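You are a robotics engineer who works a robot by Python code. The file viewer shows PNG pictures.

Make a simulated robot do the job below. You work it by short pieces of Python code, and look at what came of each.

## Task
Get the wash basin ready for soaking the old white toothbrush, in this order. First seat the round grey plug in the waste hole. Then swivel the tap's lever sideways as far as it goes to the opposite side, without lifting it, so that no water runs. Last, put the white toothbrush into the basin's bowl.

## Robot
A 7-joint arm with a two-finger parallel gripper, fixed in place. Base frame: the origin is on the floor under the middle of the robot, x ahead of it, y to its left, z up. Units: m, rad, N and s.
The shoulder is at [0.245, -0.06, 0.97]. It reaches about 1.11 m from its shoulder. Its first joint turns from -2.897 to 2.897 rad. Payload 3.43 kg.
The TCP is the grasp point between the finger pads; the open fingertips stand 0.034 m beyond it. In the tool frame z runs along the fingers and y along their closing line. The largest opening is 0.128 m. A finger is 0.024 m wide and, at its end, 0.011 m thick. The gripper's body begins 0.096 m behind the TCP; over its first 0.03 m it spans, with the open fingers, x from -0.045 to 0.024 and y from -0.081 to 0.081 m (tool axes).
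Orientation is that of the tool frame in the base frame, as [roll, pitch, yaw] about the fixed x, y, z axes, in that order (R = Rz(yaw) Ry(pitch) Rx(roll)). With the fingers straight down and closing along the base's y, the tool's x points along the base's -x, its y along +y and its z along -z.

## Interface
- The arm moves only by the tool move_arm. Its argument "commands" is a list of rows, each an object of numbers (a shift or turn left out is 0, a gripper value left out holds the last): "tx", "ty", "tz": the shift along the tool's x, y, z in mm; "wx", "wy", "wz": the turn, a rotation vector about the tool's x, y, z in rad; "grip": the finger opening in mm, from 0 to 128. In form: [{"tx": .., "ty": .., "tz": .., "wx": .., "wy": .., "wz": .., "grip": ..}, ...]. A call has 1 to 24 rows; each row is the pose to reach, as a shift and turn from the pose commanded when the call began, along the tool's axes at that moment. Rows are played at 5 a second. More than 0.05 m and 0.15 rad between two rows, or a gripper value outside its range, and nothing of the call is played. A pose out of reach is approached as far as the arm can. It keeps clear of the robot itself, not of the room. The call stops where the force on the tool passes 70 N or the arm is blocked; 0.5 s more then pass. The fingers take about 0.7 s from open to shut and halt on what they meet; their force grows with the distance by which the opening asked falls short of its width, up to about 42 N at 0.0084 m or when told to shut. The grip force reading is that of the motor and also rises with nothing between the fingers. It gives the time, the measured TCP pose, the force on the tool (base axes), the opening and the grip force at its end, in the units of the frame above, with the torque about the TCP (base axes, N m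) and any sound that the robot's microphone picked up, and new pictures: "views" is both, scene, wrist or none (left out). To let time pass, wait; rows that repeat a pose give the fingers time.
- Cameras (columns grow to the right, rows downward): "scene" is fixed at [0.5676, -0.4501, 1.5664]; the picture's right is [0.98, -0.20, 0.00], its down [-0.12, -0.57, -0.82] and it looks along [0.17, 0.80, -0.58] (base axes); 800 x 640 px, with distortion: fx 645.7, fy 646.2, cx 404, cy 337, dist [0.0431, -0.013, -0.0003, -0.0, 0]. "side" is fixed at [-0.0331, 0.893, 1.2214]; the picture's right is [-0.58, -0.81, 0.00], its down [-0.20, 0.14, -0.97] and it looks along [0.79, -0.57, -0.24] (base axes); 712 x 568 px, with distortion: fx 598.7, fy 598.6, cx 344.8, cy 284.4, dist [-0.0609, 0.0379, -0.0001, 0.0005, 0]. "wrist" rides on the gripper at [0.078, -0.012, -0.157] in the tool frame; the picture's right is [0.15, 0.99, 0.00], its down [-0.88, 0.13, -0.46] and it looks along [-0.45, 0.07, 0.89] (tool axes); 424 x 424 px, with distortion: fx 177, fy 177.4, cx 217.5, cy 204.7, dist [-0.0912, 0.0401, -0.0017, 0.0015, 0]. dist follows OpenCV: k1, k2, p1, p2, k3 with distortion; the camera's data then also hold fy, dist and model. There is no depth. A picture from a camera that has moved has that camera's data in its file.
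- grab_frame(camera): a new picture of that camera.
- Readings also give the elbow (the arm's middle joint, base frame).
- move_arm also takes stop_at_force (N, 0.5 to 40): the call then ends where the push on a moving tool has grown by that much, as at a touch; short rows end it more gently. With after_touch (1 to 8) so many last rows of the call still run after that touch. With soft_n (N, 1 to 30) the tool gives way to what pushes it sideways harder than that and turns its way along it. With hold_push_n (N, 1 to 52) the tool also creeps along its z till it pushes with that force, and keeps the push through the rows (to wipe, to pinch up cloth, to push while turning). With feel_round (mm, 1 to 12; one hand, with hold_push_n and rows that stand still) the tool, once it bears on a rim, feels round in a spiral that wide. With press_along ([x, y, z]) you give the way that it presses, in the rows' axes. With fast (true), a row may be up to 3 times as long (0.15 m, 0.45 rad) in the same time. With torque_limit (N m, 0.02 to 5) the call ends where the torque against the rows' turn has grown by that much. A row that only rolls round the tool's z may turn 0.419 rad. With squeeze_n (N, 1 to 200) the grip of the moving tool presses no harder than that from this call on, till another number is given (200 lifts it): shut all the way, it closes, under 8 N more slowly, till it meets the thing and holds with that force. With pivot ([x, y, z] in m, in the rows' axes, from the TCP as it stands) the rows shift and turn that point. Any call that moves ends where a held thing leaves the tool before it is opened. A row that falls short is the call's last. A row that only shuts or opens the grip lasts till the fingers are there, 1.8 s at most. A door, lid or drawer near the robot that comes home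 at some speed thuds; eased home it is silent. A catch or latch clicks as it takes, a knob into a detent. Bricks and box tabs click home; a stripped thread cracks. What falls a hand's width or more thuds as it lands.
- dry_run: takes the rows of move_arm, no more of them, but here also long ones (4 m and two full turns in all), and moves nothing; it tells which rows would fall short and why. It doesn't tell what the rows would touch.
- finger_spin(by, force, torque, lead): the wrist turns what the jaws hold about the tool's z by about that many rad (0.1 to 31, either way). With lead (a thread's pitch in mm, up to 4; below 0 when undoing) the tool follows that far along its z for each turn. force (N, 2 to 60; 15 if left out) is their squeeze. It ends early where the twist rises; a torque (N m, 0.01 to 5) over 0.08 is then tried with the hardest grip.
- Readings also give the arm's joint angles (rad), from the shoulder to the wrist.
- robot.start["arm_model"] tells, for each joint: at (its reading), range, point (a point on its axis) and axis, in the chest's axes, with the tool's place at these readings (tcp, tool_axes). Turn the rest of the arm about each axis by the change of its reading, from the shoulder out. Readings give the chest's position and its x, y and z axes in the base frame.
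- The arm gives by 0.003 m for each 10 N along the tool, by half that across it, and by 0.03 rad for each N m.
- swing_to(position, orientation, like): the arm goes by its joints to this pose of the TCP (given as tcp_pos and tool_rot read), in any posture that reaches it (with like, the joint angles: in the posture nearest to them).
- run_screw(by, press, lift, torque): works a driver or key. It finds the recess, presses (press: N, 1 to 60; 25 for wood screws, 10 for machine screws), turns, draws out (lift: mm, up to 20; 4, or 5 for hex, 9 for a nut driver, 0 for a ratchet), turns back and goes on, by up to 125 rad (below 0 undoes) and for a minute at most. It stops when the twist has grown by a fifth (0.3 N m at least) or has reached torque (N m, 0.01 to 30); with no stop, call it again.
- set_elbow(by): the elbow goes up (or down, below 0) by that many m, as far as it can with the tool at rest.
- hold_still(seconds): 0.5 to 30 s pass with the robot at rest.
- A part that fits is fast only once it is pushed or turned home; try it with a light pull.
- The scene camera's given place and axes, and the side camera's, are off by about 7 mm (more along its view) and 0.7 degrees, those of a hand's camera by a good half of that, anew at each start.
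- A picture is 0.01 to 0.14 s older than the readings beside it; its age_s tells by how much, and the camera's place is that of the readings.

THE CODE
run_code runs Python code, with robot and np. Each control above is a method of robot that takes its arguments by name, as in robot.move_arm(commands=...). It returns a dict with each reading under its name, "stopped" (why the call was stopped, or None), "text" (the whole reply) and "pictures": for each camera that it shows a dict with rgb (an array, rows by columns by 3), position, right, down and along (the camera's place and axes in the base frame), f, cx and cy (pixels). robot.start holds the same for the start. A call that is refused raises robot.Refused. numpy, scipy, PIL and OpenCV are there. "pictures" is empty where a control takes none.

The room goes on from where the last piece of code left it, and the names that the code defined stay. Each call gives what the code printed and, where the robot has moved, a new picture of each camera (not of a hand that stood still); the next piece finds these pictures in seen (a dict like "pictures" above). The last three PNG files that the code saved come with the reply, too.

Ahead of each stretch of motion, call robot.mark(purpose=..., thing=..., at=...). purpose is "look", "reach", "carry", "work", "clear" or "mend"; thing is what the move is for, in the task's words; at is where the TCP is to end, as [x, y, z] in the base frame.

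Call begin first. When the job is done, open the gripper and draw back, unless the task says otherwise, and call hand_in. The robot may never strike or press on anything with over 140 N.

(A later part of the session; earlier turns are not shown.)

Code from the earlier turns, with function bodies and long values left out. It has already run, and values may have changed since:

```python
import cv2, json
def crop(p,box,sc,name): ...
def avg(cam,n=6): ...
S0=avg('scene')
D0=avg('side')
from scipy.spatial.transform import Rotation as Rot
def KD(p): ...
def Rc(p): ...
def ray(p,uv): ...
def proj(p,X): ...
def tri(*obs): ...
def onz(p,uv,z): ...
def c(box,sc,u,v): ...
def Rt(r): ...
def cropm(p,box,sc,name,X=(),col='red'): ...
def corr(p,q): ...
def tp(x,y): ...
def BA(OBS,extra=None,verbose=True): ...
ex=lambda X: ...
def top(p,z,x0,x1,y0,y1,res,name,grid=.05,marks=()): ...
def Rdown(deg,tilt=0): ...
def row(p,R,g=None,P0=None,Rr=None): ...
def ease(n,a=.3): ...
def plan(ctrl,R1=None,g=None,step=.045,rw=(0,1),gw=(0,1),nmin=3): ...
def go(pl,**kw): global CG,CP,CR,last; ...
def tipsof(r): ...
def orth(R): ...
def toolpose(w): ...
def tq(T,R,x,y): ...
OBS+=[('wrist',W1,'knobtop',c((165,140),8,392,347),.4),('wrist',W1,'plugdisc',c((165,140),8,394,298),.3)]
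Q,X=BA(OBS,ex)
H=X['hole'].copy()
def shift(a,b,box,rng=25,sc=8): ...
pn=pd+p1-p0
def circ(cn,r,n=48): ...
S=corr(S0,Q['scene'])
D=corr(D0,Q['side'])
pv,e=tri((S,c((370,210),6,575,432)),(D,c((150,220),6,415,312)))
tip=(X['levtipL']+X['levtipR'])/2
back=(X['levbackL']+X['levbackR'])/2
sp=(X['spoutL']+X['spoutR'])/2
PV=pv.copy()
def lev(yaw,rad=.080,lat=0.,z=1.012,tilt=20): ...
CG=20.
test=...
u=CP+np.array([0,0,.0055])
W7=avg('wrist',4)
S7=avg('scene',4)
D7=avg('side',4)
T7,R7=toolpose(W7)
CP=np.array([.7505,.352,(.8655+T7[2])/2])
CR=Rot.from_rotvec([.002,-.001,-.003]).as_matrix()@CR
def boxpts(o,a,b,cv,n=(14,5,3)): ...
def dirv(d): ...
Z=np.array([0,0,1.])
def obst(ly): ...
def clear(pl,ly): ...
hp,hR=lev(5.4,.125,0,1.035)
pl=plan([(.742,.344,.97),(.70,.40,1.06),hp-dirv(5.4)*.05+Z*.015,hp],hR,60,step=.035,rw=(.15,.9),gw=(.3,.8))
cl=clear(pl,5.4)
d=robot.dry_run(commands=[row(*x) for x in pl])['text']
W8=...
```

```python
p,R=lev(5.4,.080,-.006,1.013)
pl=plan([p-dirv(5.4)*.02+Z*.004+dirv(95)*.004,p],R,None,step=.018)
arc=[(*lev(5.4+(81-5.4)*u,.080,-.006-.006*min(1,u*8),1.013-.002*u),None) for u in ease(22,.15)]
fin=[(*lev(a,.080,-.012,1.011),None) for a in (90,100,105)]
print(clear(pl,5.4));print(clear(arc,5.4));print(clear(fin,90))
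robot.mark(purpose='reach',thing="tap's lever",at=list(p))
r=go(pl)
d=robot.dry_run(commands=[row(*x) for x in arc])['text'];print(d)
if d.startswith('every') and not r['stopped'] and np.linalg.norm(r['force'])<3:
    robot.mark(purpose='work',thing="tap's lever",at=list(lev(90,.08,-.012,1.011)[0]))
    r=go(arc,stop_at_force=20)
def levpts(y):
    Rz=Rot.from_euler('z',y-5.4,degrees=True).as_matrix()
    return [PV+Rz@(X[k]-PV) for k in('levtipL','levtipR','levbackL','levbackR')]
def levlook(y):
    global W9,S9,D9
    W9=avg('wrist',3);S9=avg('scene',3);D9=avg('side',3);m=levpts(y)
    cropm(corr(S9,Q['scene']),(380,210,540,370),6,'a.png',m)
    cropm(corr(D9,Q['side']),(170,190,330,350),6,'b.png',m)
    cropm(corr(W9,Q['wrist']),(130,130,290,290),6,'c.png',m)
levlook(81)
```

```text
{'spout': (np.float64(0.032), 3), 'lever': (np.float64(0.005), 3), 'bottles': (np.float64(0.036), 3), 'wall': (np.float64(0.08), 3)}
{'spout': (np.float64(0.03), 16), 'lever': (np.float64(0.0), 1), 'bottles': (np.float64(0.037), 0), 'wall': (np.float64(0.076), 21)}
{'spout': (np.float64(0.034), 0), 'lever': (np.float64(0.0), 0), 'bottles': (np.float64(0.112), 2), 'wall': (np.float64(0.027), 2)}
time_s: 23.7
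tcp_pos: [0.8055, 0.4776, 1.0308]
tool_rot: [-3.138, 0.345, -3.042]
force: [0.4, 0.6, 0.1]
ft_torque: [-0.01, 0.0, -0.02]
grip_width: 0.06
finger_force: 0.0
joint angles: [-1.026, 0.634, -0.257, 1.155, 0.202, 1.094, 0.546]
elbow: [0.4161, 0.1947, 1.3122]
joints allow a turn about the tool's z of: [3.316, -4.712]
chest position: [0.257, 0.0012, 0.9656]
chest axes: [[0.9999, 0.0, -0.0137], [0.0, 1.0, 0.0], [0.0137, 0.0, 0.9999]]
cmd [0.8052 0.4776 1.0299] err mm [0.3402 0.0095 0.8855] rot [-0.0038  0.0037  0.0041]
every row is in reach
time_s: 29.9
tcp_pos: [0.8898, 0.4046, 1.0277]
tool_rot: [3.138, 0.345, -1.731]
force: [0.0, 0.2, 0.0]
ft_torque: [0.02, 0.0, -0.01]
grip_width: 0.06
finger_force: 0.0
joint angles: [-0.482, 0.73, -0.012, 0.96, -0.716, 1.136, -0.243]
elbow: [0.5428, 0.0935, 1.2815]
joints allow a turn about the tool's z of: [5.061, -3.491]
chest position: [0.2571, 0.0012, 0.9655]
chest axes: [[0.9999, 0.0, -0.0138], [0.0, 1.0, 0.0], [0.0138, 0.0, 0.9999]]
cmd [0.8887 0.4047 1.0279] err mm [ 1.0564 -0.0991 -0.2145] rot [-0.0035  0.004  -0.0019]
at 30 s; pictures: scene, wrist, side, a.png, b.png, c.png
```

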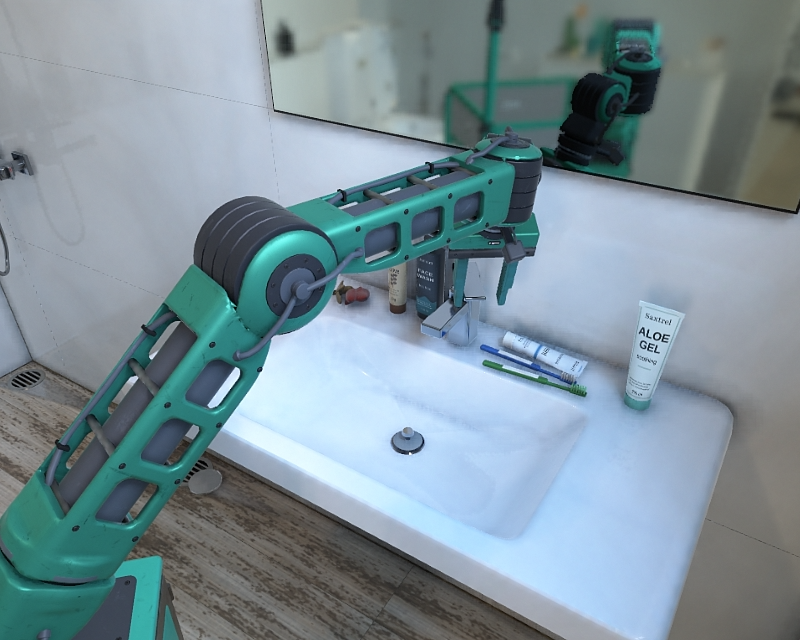

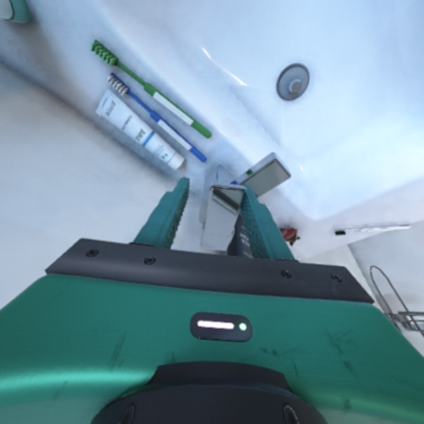

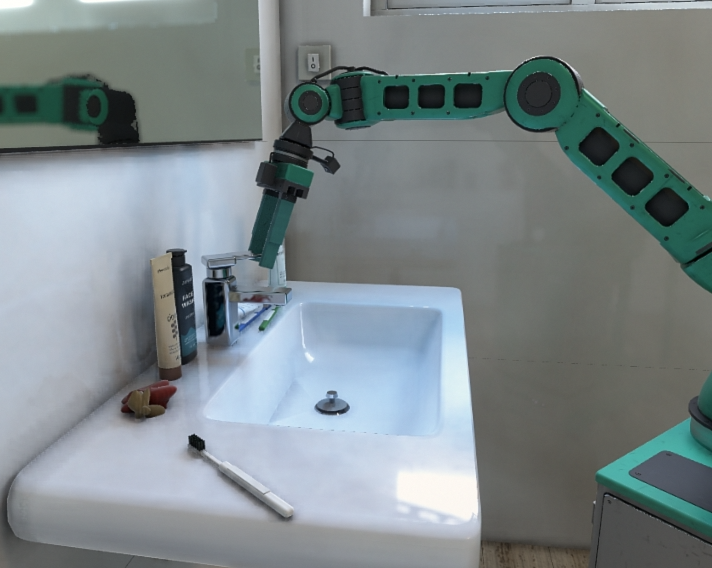

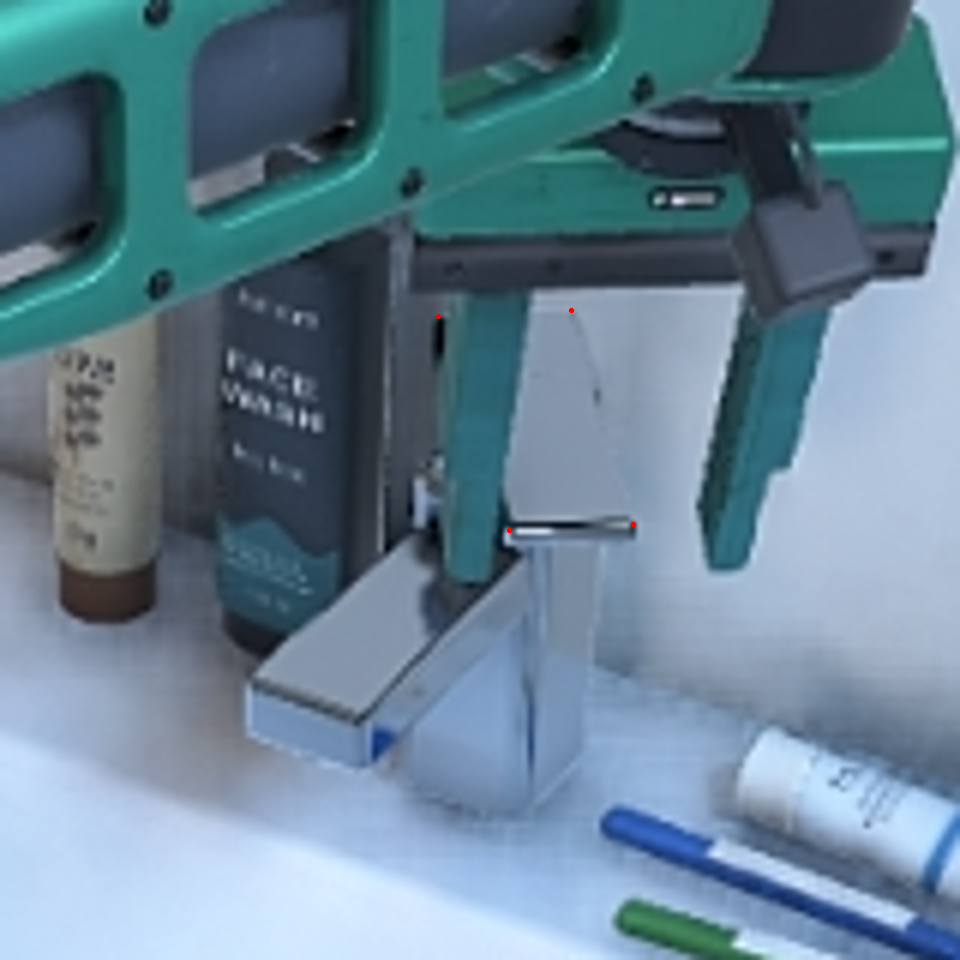

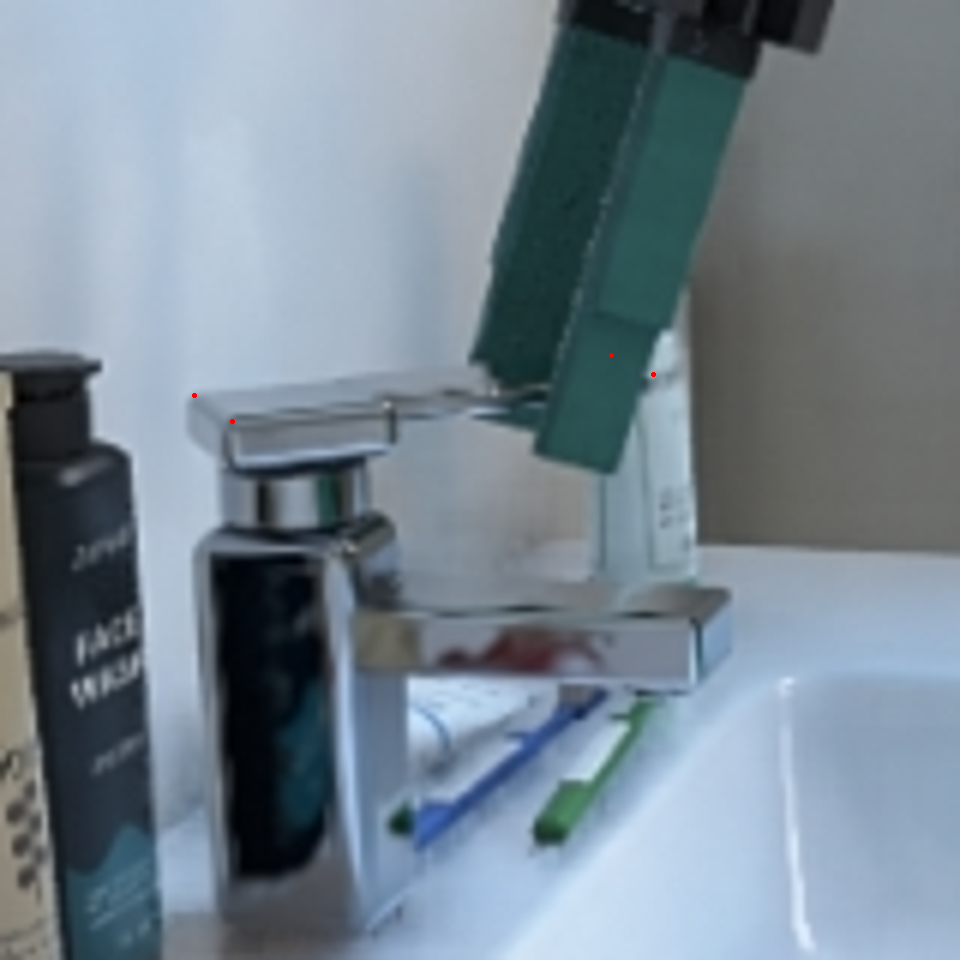

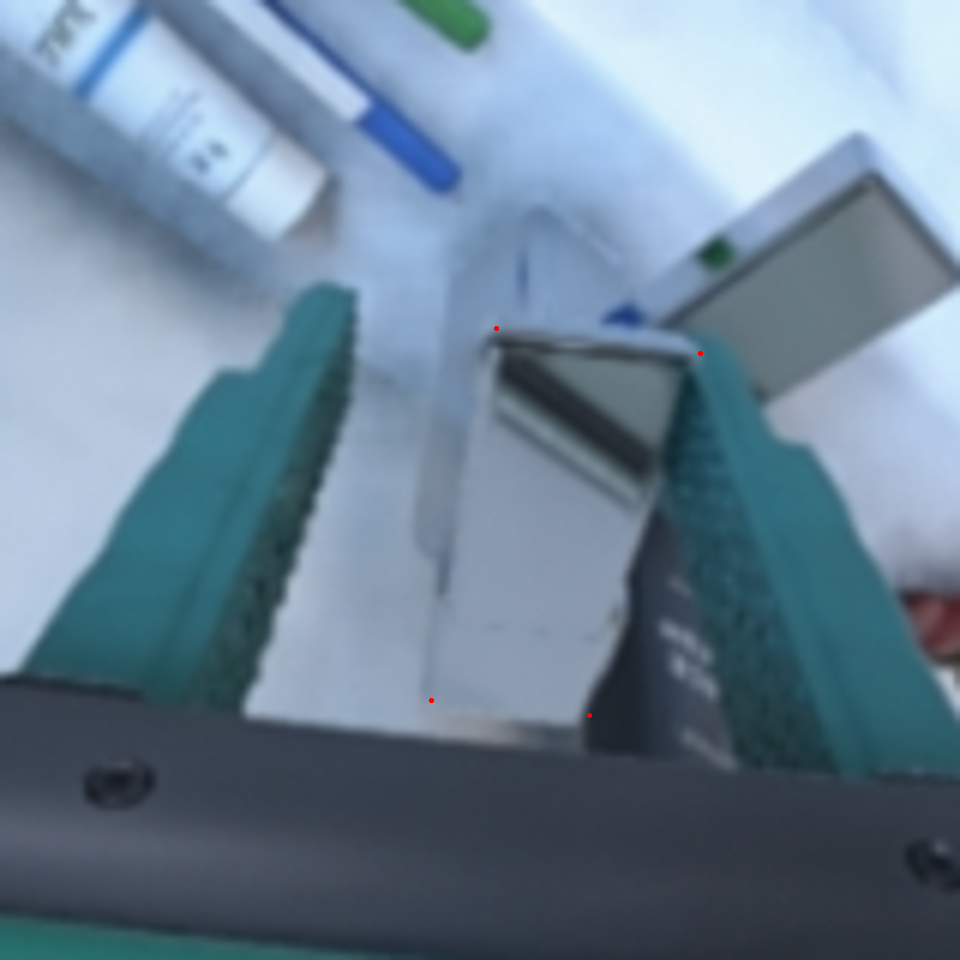

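```python
yaws=np.arange(82,97.1,1.)
arc=[(*lev(a,.080,-.012,1.011),None) for a in yaws]
r=go(arc,stop_at_force=8)
yw=(np.degrees(r['tool_rot'][2])+180)%360;print('yaw',yw)
levlook(90)
```

```text
time_s: 31.8
tcp_pos: [0.8963, 0.4045, 1.0299]
tool_rot: [3.136, 0.345, -1.626]
force: [-4.2, 0.8, 1.8]
ft_torque: [-0.04, 0.08, 0.0]
grip_width: 0.0606
finger_force: 2.7
joint angles: [-0.433, 0.787, 0.072, 0.86, -0.759, 1.215, -0.29]
elbow: [0.564, 0.0887, 1.2617]
joints allow a turn about the tool's z of: [5.061, -3.316]
chest position: [0.2569, 0.0012, 0.9656]
chest axes: [[0.9999, 0.0, -0.0136], [0.0, 1.0, 0.0], [0.0136, 0.0, 0.9999]]
stopped in row 7: the force on the tool changed by as much as was asked; the commanded pose now lies on the row's line, as far along as the tool got
cmd [0.8963 0.4045 1.0299] err mm [0. 0. 0.] rot [-0.0042  0.0051 -0.1755]
yaw 86.83706251172815
at 32 s; pictures: scene, wrist, side, a.png, b.png, c.png
```

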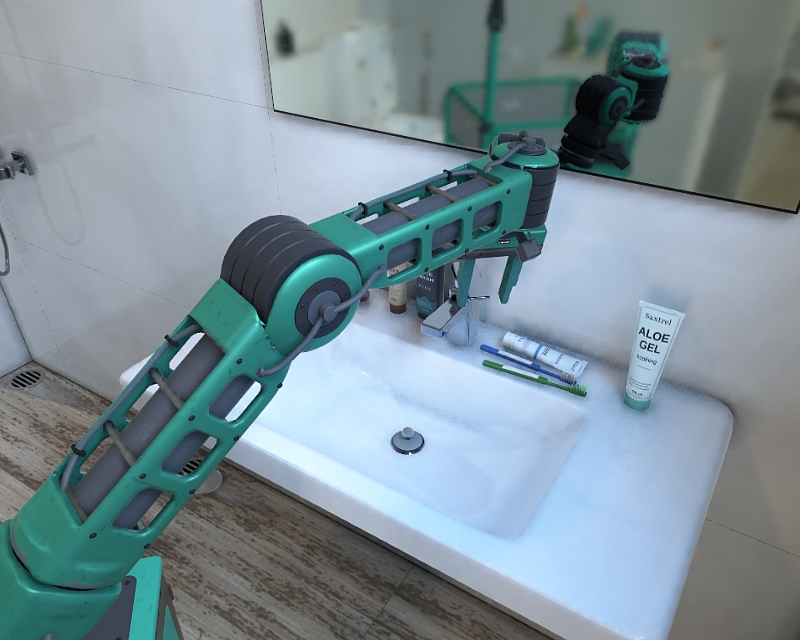

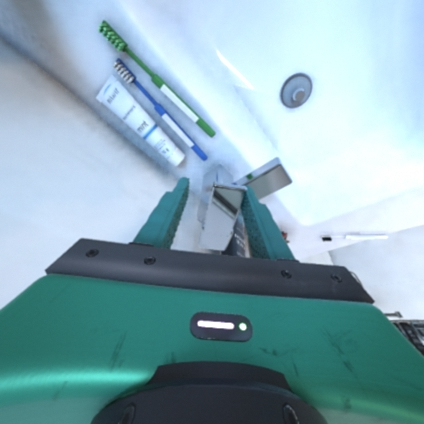

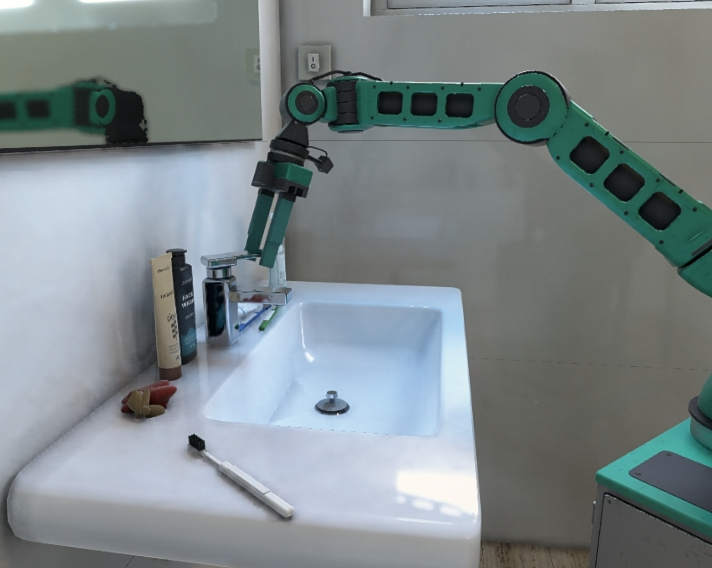

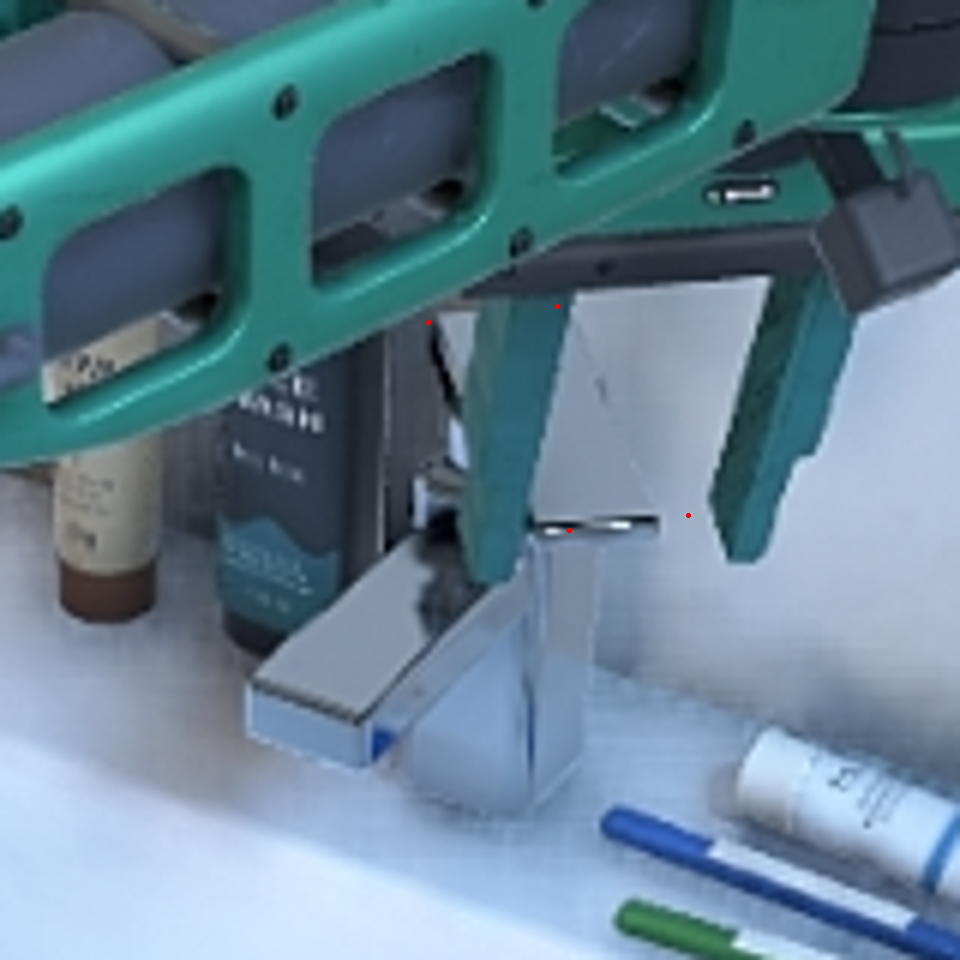

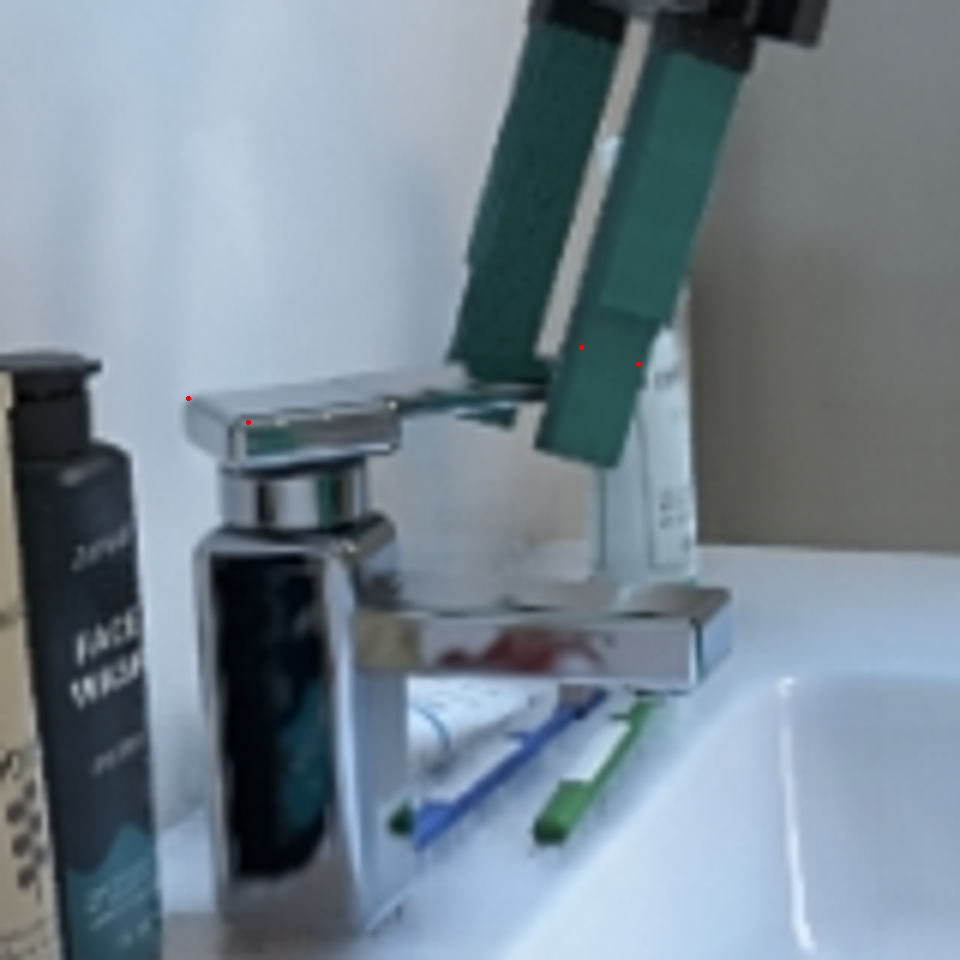

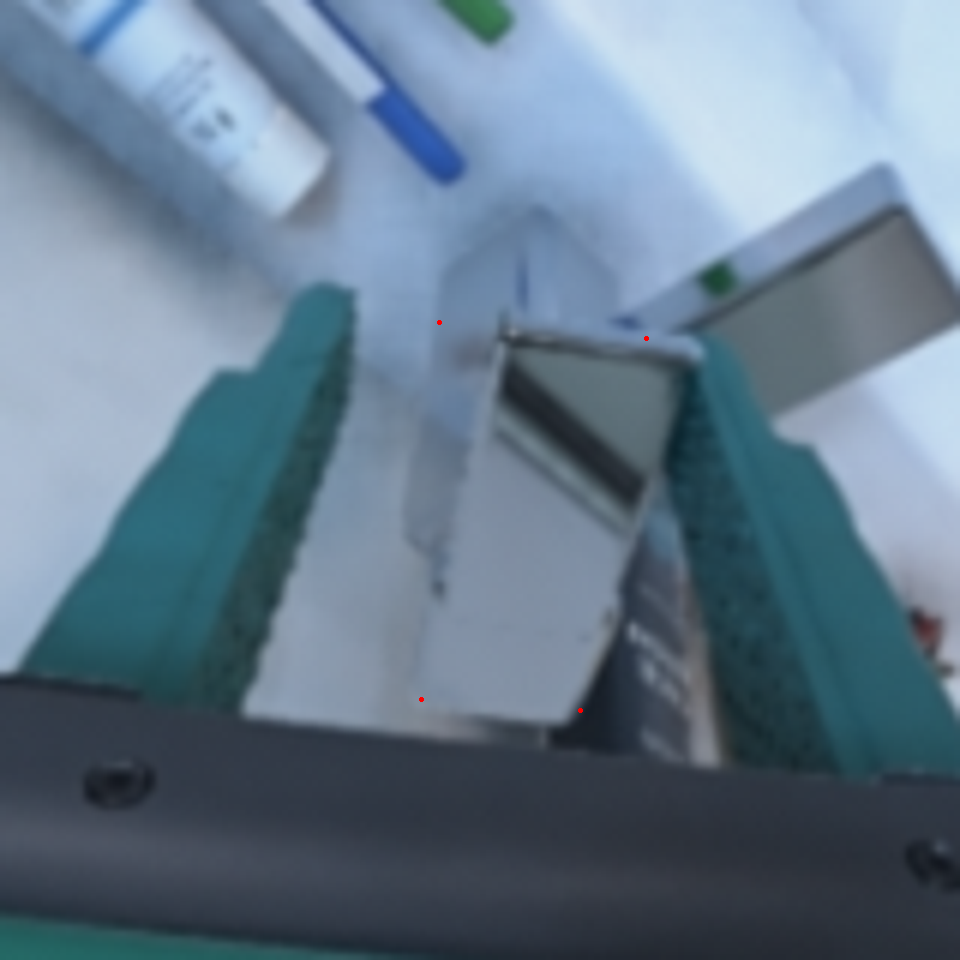

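```python
CP,CR=lev(86.6,.080,-.012,1.0115);print(CP)
e1,_=lev(85,.082,0.002,1.0115);e2,_=lev(85,.095,0.,1.012);e3,R3_=lev(85,.135,0.002,1.018)
pl=plan([e1,e2,e3],R3_,None,step=.016)
print(np.array([x[0] for x in pl]),[clear([x],85)['lever'][0] for x in pl])
robot.mark(purpose='clear',thing="tap's lever",at=list(e3))
r=go(pl)
tb=X['bristle']-X['tbend'];ty=np.degrees(np.arctan2(tb[1],tb[0]));G=X['tbend']+dirv(ty)*.078;print(ty,G)
pl=plan([(.78,.28,1.07),(.56,.52,1.06),(G[0],G[1],1.05),(G[0],G[1],.94)],Rdown(ty),44,step=.042,rw=(.05,.85),gw=(.3,.8))
print(np.array([x[0] for x in pl]));cl=clear(pl,85);print(cl)
d=robot.dry_run(commands=[row(*x) for x in pl])['text'];print(d)
if d.startswith('every') and not r['stopped'] and min(v[0] for v in cl.values())>.018:
    robot.mark(purpose='reach',thing='white toothbrush',at=[G[0],G[1],.90])
    r=go(pl)
    W10=avg('wrist',4);S10=avg('scene',4);D10=avg('side',4);T10,R10=toolpose(W10);print(T10)
    m=[X['bristle'],X['tbend'],G]+tipsof(r)
    cropm(corr(S10,Q['scene']),(180,255,300,345),8,'a.png',m)
    cropm(corr(D10,Q['side']),(170,390,310,530),7,'b.png',m)
    cropm(corr(W10,Q['wrist']),(130,90,300,260),6,'c.png',m)
```

```text
[0.8972 0.405  1.0284]
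[[0.8918 0.404  1.0284]
 [0.8834 0.3952 1.0291]
 [0.8803 0.3823 1.0306]
 [0.8784 0.369  1.0323]
 [0.8768 0.3566 1.0341]
 [0.8761 0.3512 1.0349]] [np.float64(0.002), np.float64(0.009), np.float64(0.01), np.float64(0.01), np.float64(0.014), np.float64(0.019)]
time_s: 33.5
tcp_pos: [0.8755, 0.3496, 1.0342]
tool_rot: [3.141, 0.352, -1.652]
force: [-0.4, 0.1, -0.4]
ft_torque: [0.05, -0.03, 0.01]
grip_width: 0.0602
finger_force: 0.0
joint angles: [-0.433, 0.637, -0.063, 1.114, -0.799, 1.082, -0.337]
elbow: [0.5188, 0.0658, 1.3109]
joints allow a turn about the tool's z of: [4.887, -3.142]
chest position: [0.257, 0.0011, 0.9656]
chest axes: [[0.9999, 0.0, -0.0137], [0.0, 1.0, 0.0], [0.0137, 0.0, 0.9999]]
cmd [0.8761 0.3512 1.0349] err mm [-0.5742 -1.627  -0.7145] rot [0.003  0.0003 0.0063]
8.080887476187332 [0.4754 0.6573 0.8685]
[[0.8713 0.348  1.0366]
 [0.8557 0.3416 1.0411]
 [0.8289 0.34   1.0468]
 [0.7951 0.3486 1.0516]
 [0.7592 0.3659 1.0547]
 [0.7243 0.3886 1.0563]
 [0.6914 0.414  1.0565]
 [0.6601 0.4414 1.0555]
 [0.63   0.4701 1.0534]
 [0.6012 0.4999 1.0499]
 [0.5734 0.5305 1.0448]
 [0.5469 0.5617 1.0373]
 [0.5218 0.5929 1.0264]
 [0.4998 0.6221 1.01  ]
 [0.4842 0.6441 0.9875]
 [0.4771 0.6547 0.9632]
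 [0.4755 0.6572 0.946 ]
 [0.4754 0.6573 0.94  ]]
{'spout': (np.float64(0.05), 0), 'lever': (np.float64(0.02), 0), 'bottles': (np.float64(0.152), 0), 'wall': (np.float64(0.124), 0)}
every row is in reach
time_s: 38.1
tcp_pos: [0.4712, 0.6532, 0.9406]
tool_rot: [-3.141, 0.003, -2.987]
force: [0.2, 0.1, -0.3]
ft_torque: [0.02, 0.02, 0.0]
grip_width: 0.0443
finger_force: 0.0
joint angles: [-1.271, 0.768, 0.091, 1.084, 0.281, 1.278, 0.915]
elbow: [0.3425, 0.2717, 1.269]
joints allow a turn about the tool's z of: [3.142, -5.411]
chest position: [0.257, 0.0012, 0.9655]
chest axes: [[0.9999, 0.0, -0.0137], [0.0, 1.0, -0.0001], [0.0137, 0.0001, 0.9999]]
cmd [0.4754 0.6573 0.94  ] err mm [-4.2417 -4.1114  0.6   ] rot [-0.0001 -0.0031  0.0136]
[0.4715 0.654  0.9395]
at 38 s; pictures: scene, wrist, side, a.png, b.png, c.png
```

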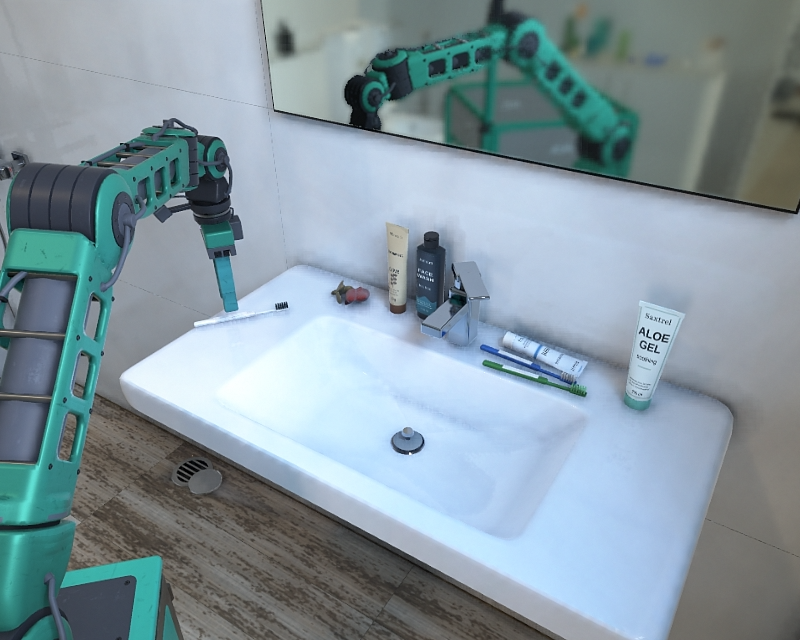

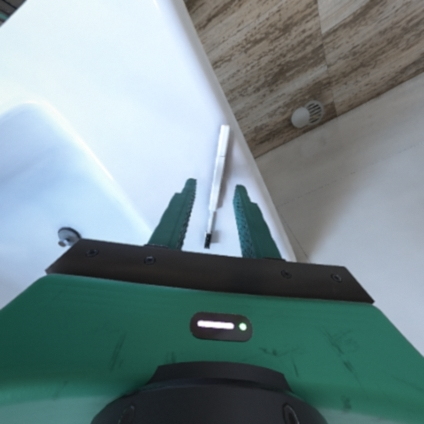

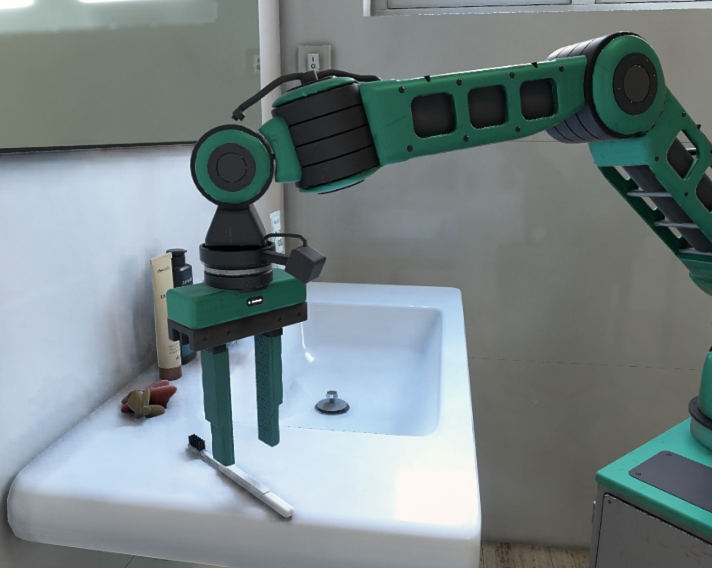

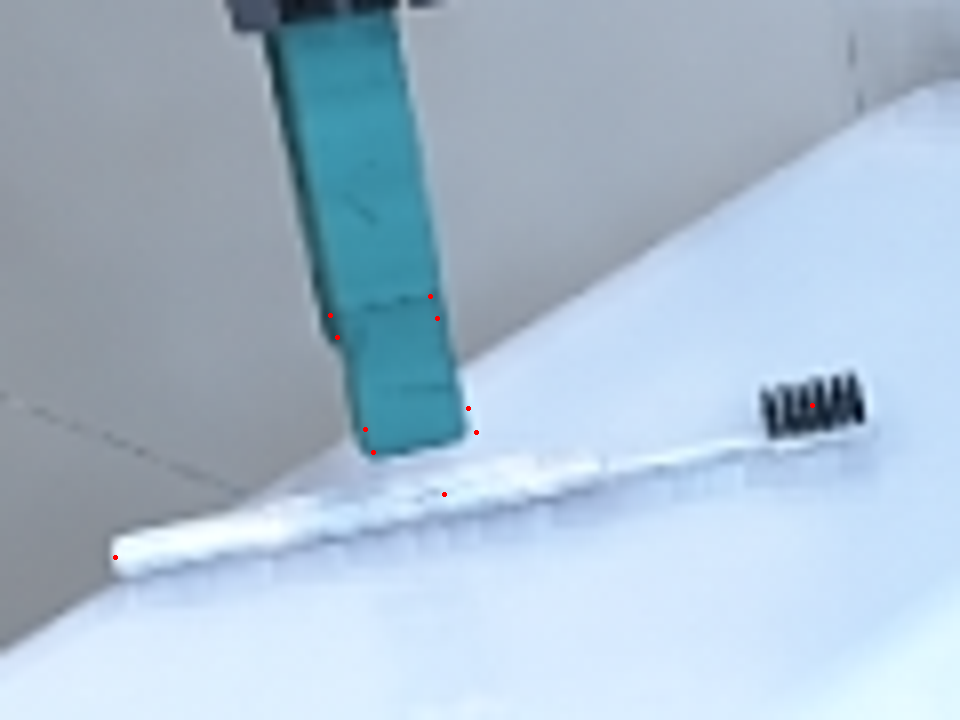

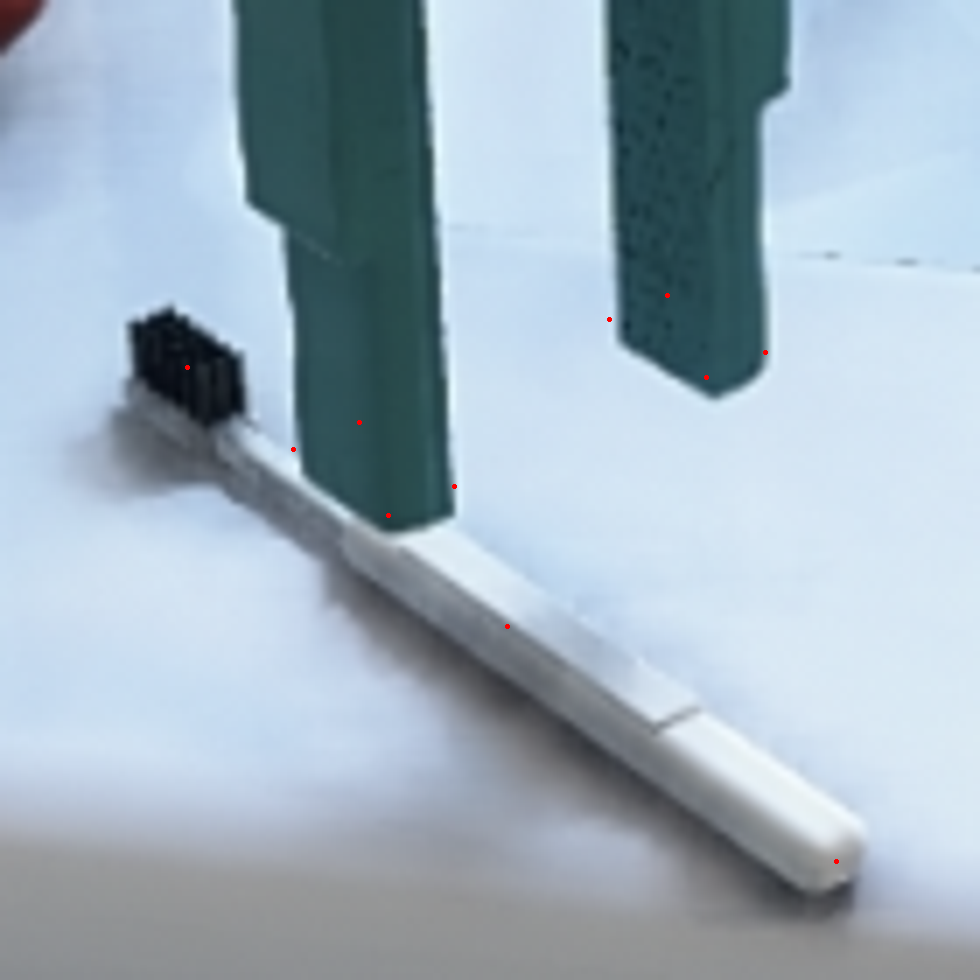

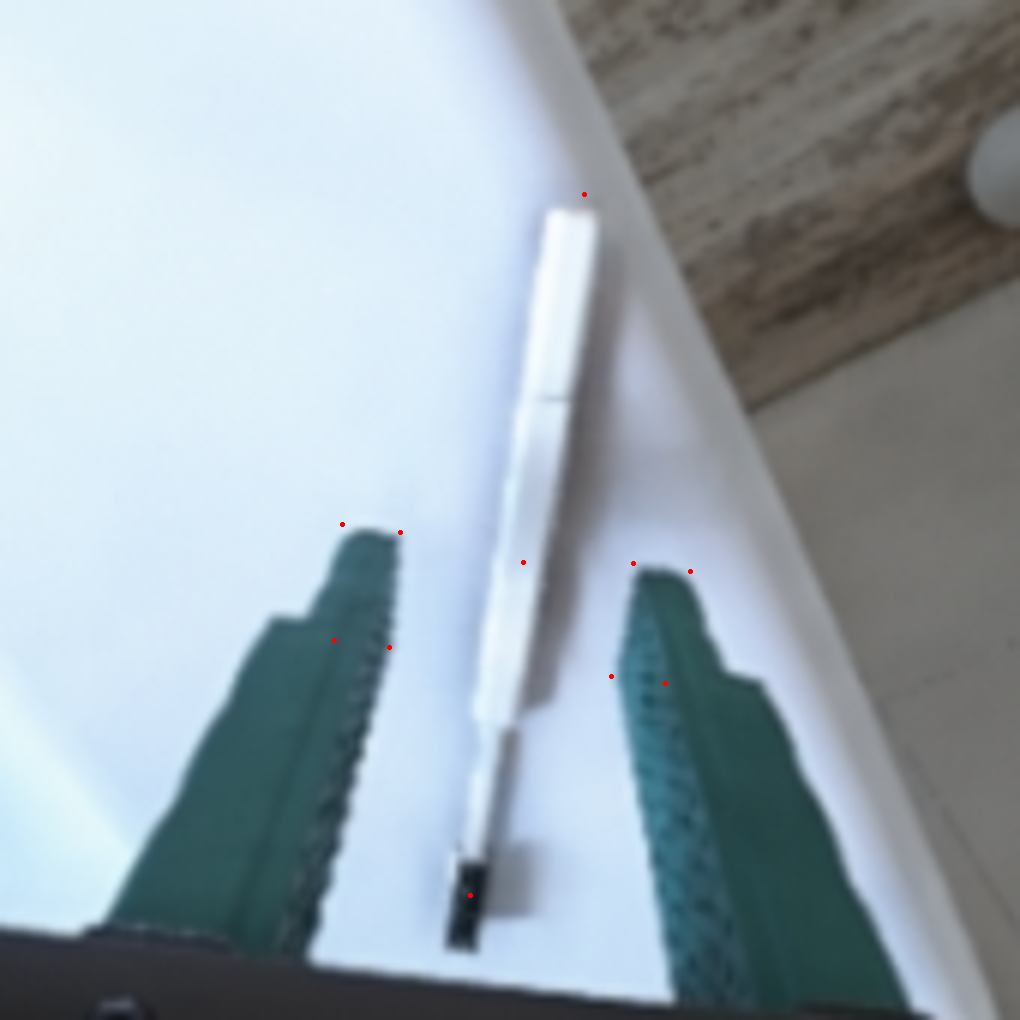

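```python
Tm=(T10+np.array(r['tcp_pos']))/2;Rm=orth(R10+Rt(r));h=.0225
for (x,y),uv in [((.012,-h),(618,341)),((-.012,-h),(716,400)),((-.012,h),(457,514))]: OBS.append(('side',D10,tq(Tm,Rm,x,y),c((170,390),7,*uv),.8))
for (x,y),uv in [((-.012,-.033),(367,460)),((.012,-.033),(470,439))]: OBS.append(('scene',S10,tq(Tm,Rm,x,y),c((180,255),8,*uv),.6))
OBS+=[('wrist',W10,'bristle',c((130,90),6,466,905),.7),('wrist',W10,'tbend',c((130,90),6,572,212),.7),
('wrist',W10,'padedge',c((130,90),6,550,399),.6),('side',D10,'padedge',c((170,390),7,677,719),.6)]
Q,X=BA(OBS,ex)
print(Tm,Rot.from_matrix(Rm@CR.T).as_rotvec())
Wc=corr(W10,Q['wrist']);Dc=corr(D10,Q['side'])
top(Wc,X['padedge'][2]-.002,.38,.60,.61,.71,.00022,'a.png',.01)
cropm(corr(S10,Q['scene']),(380,210,540,370),6,'b.png',levpts(85))
top(corr(S10,Q['scene']),.76,.45,1.05,.1,.7,.0007,'c.png',.05)
```

```text
cost 20.96257304120482 87
{'scene': array([-0.0005,  0.0042, -0.0026,  0.0072,  0.0148,  0.0112]), 'side': array([ 0.0007,  0.0017,  0.0061, -0.0033, -0.0006,  0.001 ]), 'wrist': array([ 0.0028, -0.0006,  0.0003, -0.0032,  0.0012,  0.0049])}
blue [0.9136 0.4481 0.8735] [1.8 1.7 1.3]
bristle [0.5685 0.6698 0.8759] [0.8 0.6 0.8]
green [0.9053 0.4086 0.8702] [1.7 1.7 1.3]
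hole [0.755  0.3551 0.7583] [0.6 0.6 0.6]
knobtop [ 0.9849 -0.0114  0.8914] [0.7 0.5 1.1]
levbackL [0.9114 0.5137 1.0173] [1.1 1.  0.8]
levbackR [0.9158 0.4742 1.0173] [1.1 1.  0.8]
levtipL [0.7892 0.4986 1.0187] [1.  1.  0.7]
levtipR [0.7928 0.465  1.0186] [1.  1.  0.7]
padedge [0.4372 0.6512 0.8746] [0.8 0.6 1.1]
plugdisc [ 0.9844 -0.0116  0.869 ] [0.6 0.4 1.1]
spoutL [0.7925 0.419  0.9629] [1.  1.  0.7]
spoutR [0.8193 0.3936 0.9631] [1.  1.  0.7]
tbend [0.4014 0.6457 0.8701] [0.7 0.6 0.8]
[0.4714 0.6536 0.9401] [-0.0006 -0.0037  0.0114]
at 38 s; pictures: a.png, b.png, c.png
```

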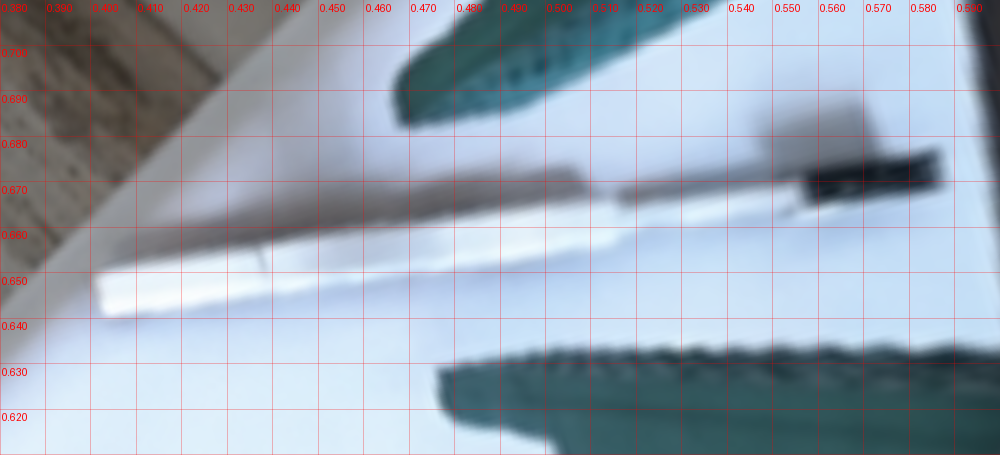

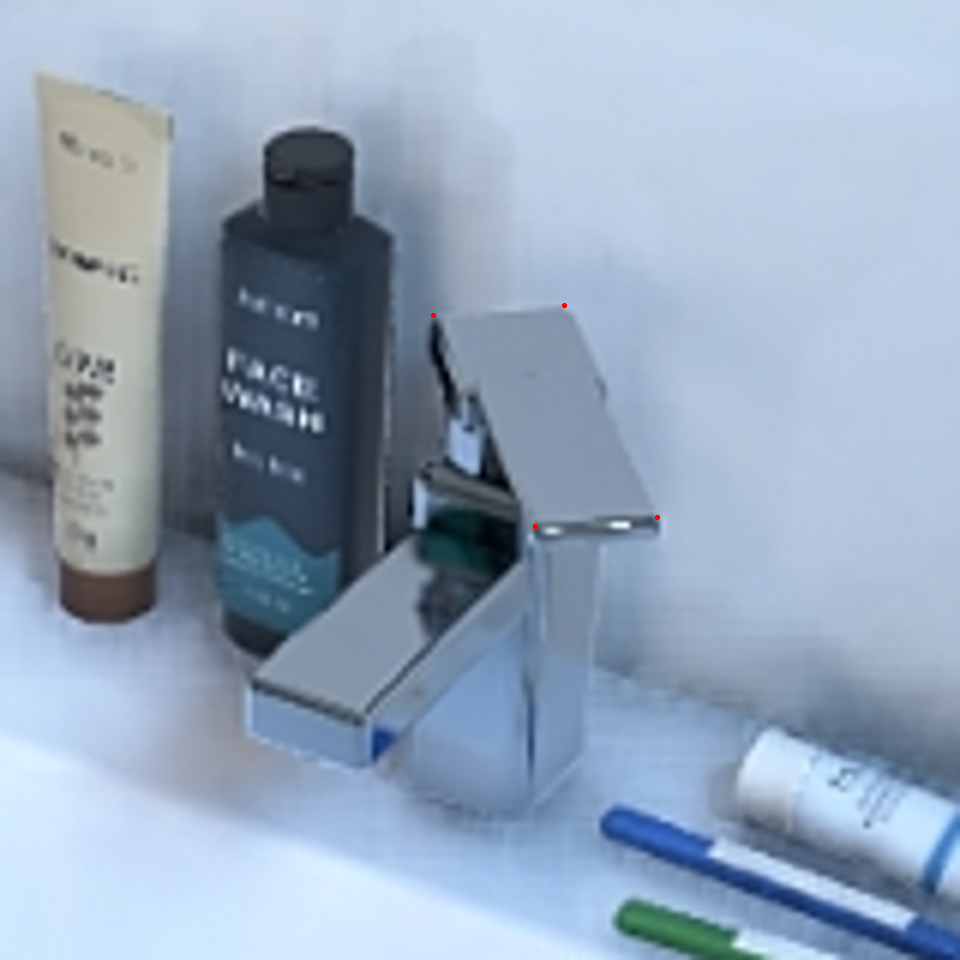

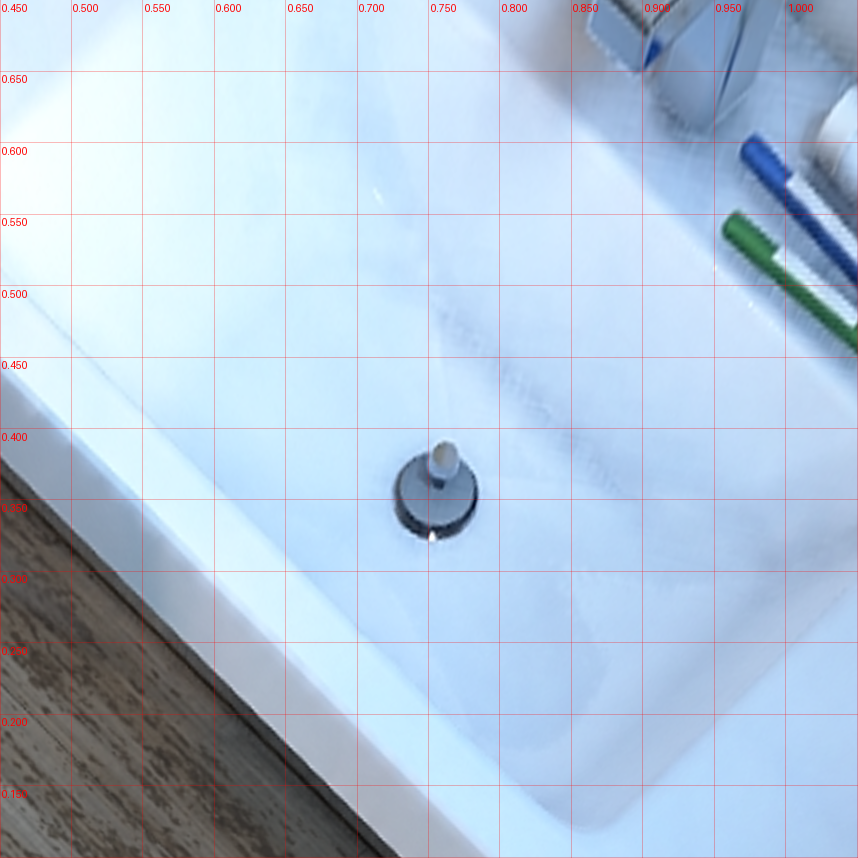

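```python
CP=Tm.copy();CR=Rot.from_rotvec([0,-.002,.010]).as_matrix()@CR
g=np.array([.477,.6565,.9012])
robot.mark(purpose='reach',thing='white toothbrush',at=list(g))
pl=plan([(g[0],g[1],.925),g],Rdown(8.1),30,step=.014)
pl+=[(g,Rdown(8.1),0)]
r=go(pl,squeeze_n=18)
W11=avg('wrist',3);D11=avg('side',3);T11,R11=toolpose(W11);print(T11)
cropm(corr(D11,Q['side']),(170,400,310,540),7,'a.png')
def enh(p):
    g=cv2.GaussianBlur(p['rgb'].astype('f4')[:,:,0],(0,0),1);e=np.clip(128+9*(g-cv2.GaussianBlur(g,(0,0),14)),0,255).astype('u1');q=dict(p);q['rgb']=np.dstack([e]*3);return q
H=X['hole'];pc=H+dirv(225)*.052+dirv(135)*.06
mk=[tuple((pc+dirv(-45)*t)[:2]) for t in np.linspace(-.076,.105,12)]
top(enh(corr(W7,Q['wrist'])),.757,.45,1.05,.05,.65,.0007,'b.png',.05,mk)
top(enh(corr(W8,Q['wrist'])),.757,.45,1.05,.05,.65,.0007,'c.png',.05,mk)
```

```text
time_s: 40.7
tcp_pos: [0.4781, 0.6563, 0.9009]
tool_rot: [-3.141, -0.003, -2.999]
force: [-0.1, -1.4, 3.0]
ft_torque: [-0.01, -0.09, -0.06]
grip_width: 0.0111
finger_force: 17.6
joint angles: [-1.244, 0.803, 0.12, 1.117, 0.279, 1.21, 0.923]
elbow: [0.354, 0.2812, 1.257]
joints allow a turn about the tool's z of: [2.967, -5.236]
chest position: [0.2569, 0.0012, 0.9656]
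chest axes: [[0.9999, 0.0, -0.0136], [0.0, 1.0, 0.0], [0.0136, 0.0, 0.9999]]
cmd [0.477  0.6565 0.9012] err mm [ 1.1 -0.2 -0.3] rot [-0.001   0.0029  0.0012]
[0.4775 0.6565 0.8996]
at 41 s; pictures: scene, wrist, side, a.png, b.png, c.png
```

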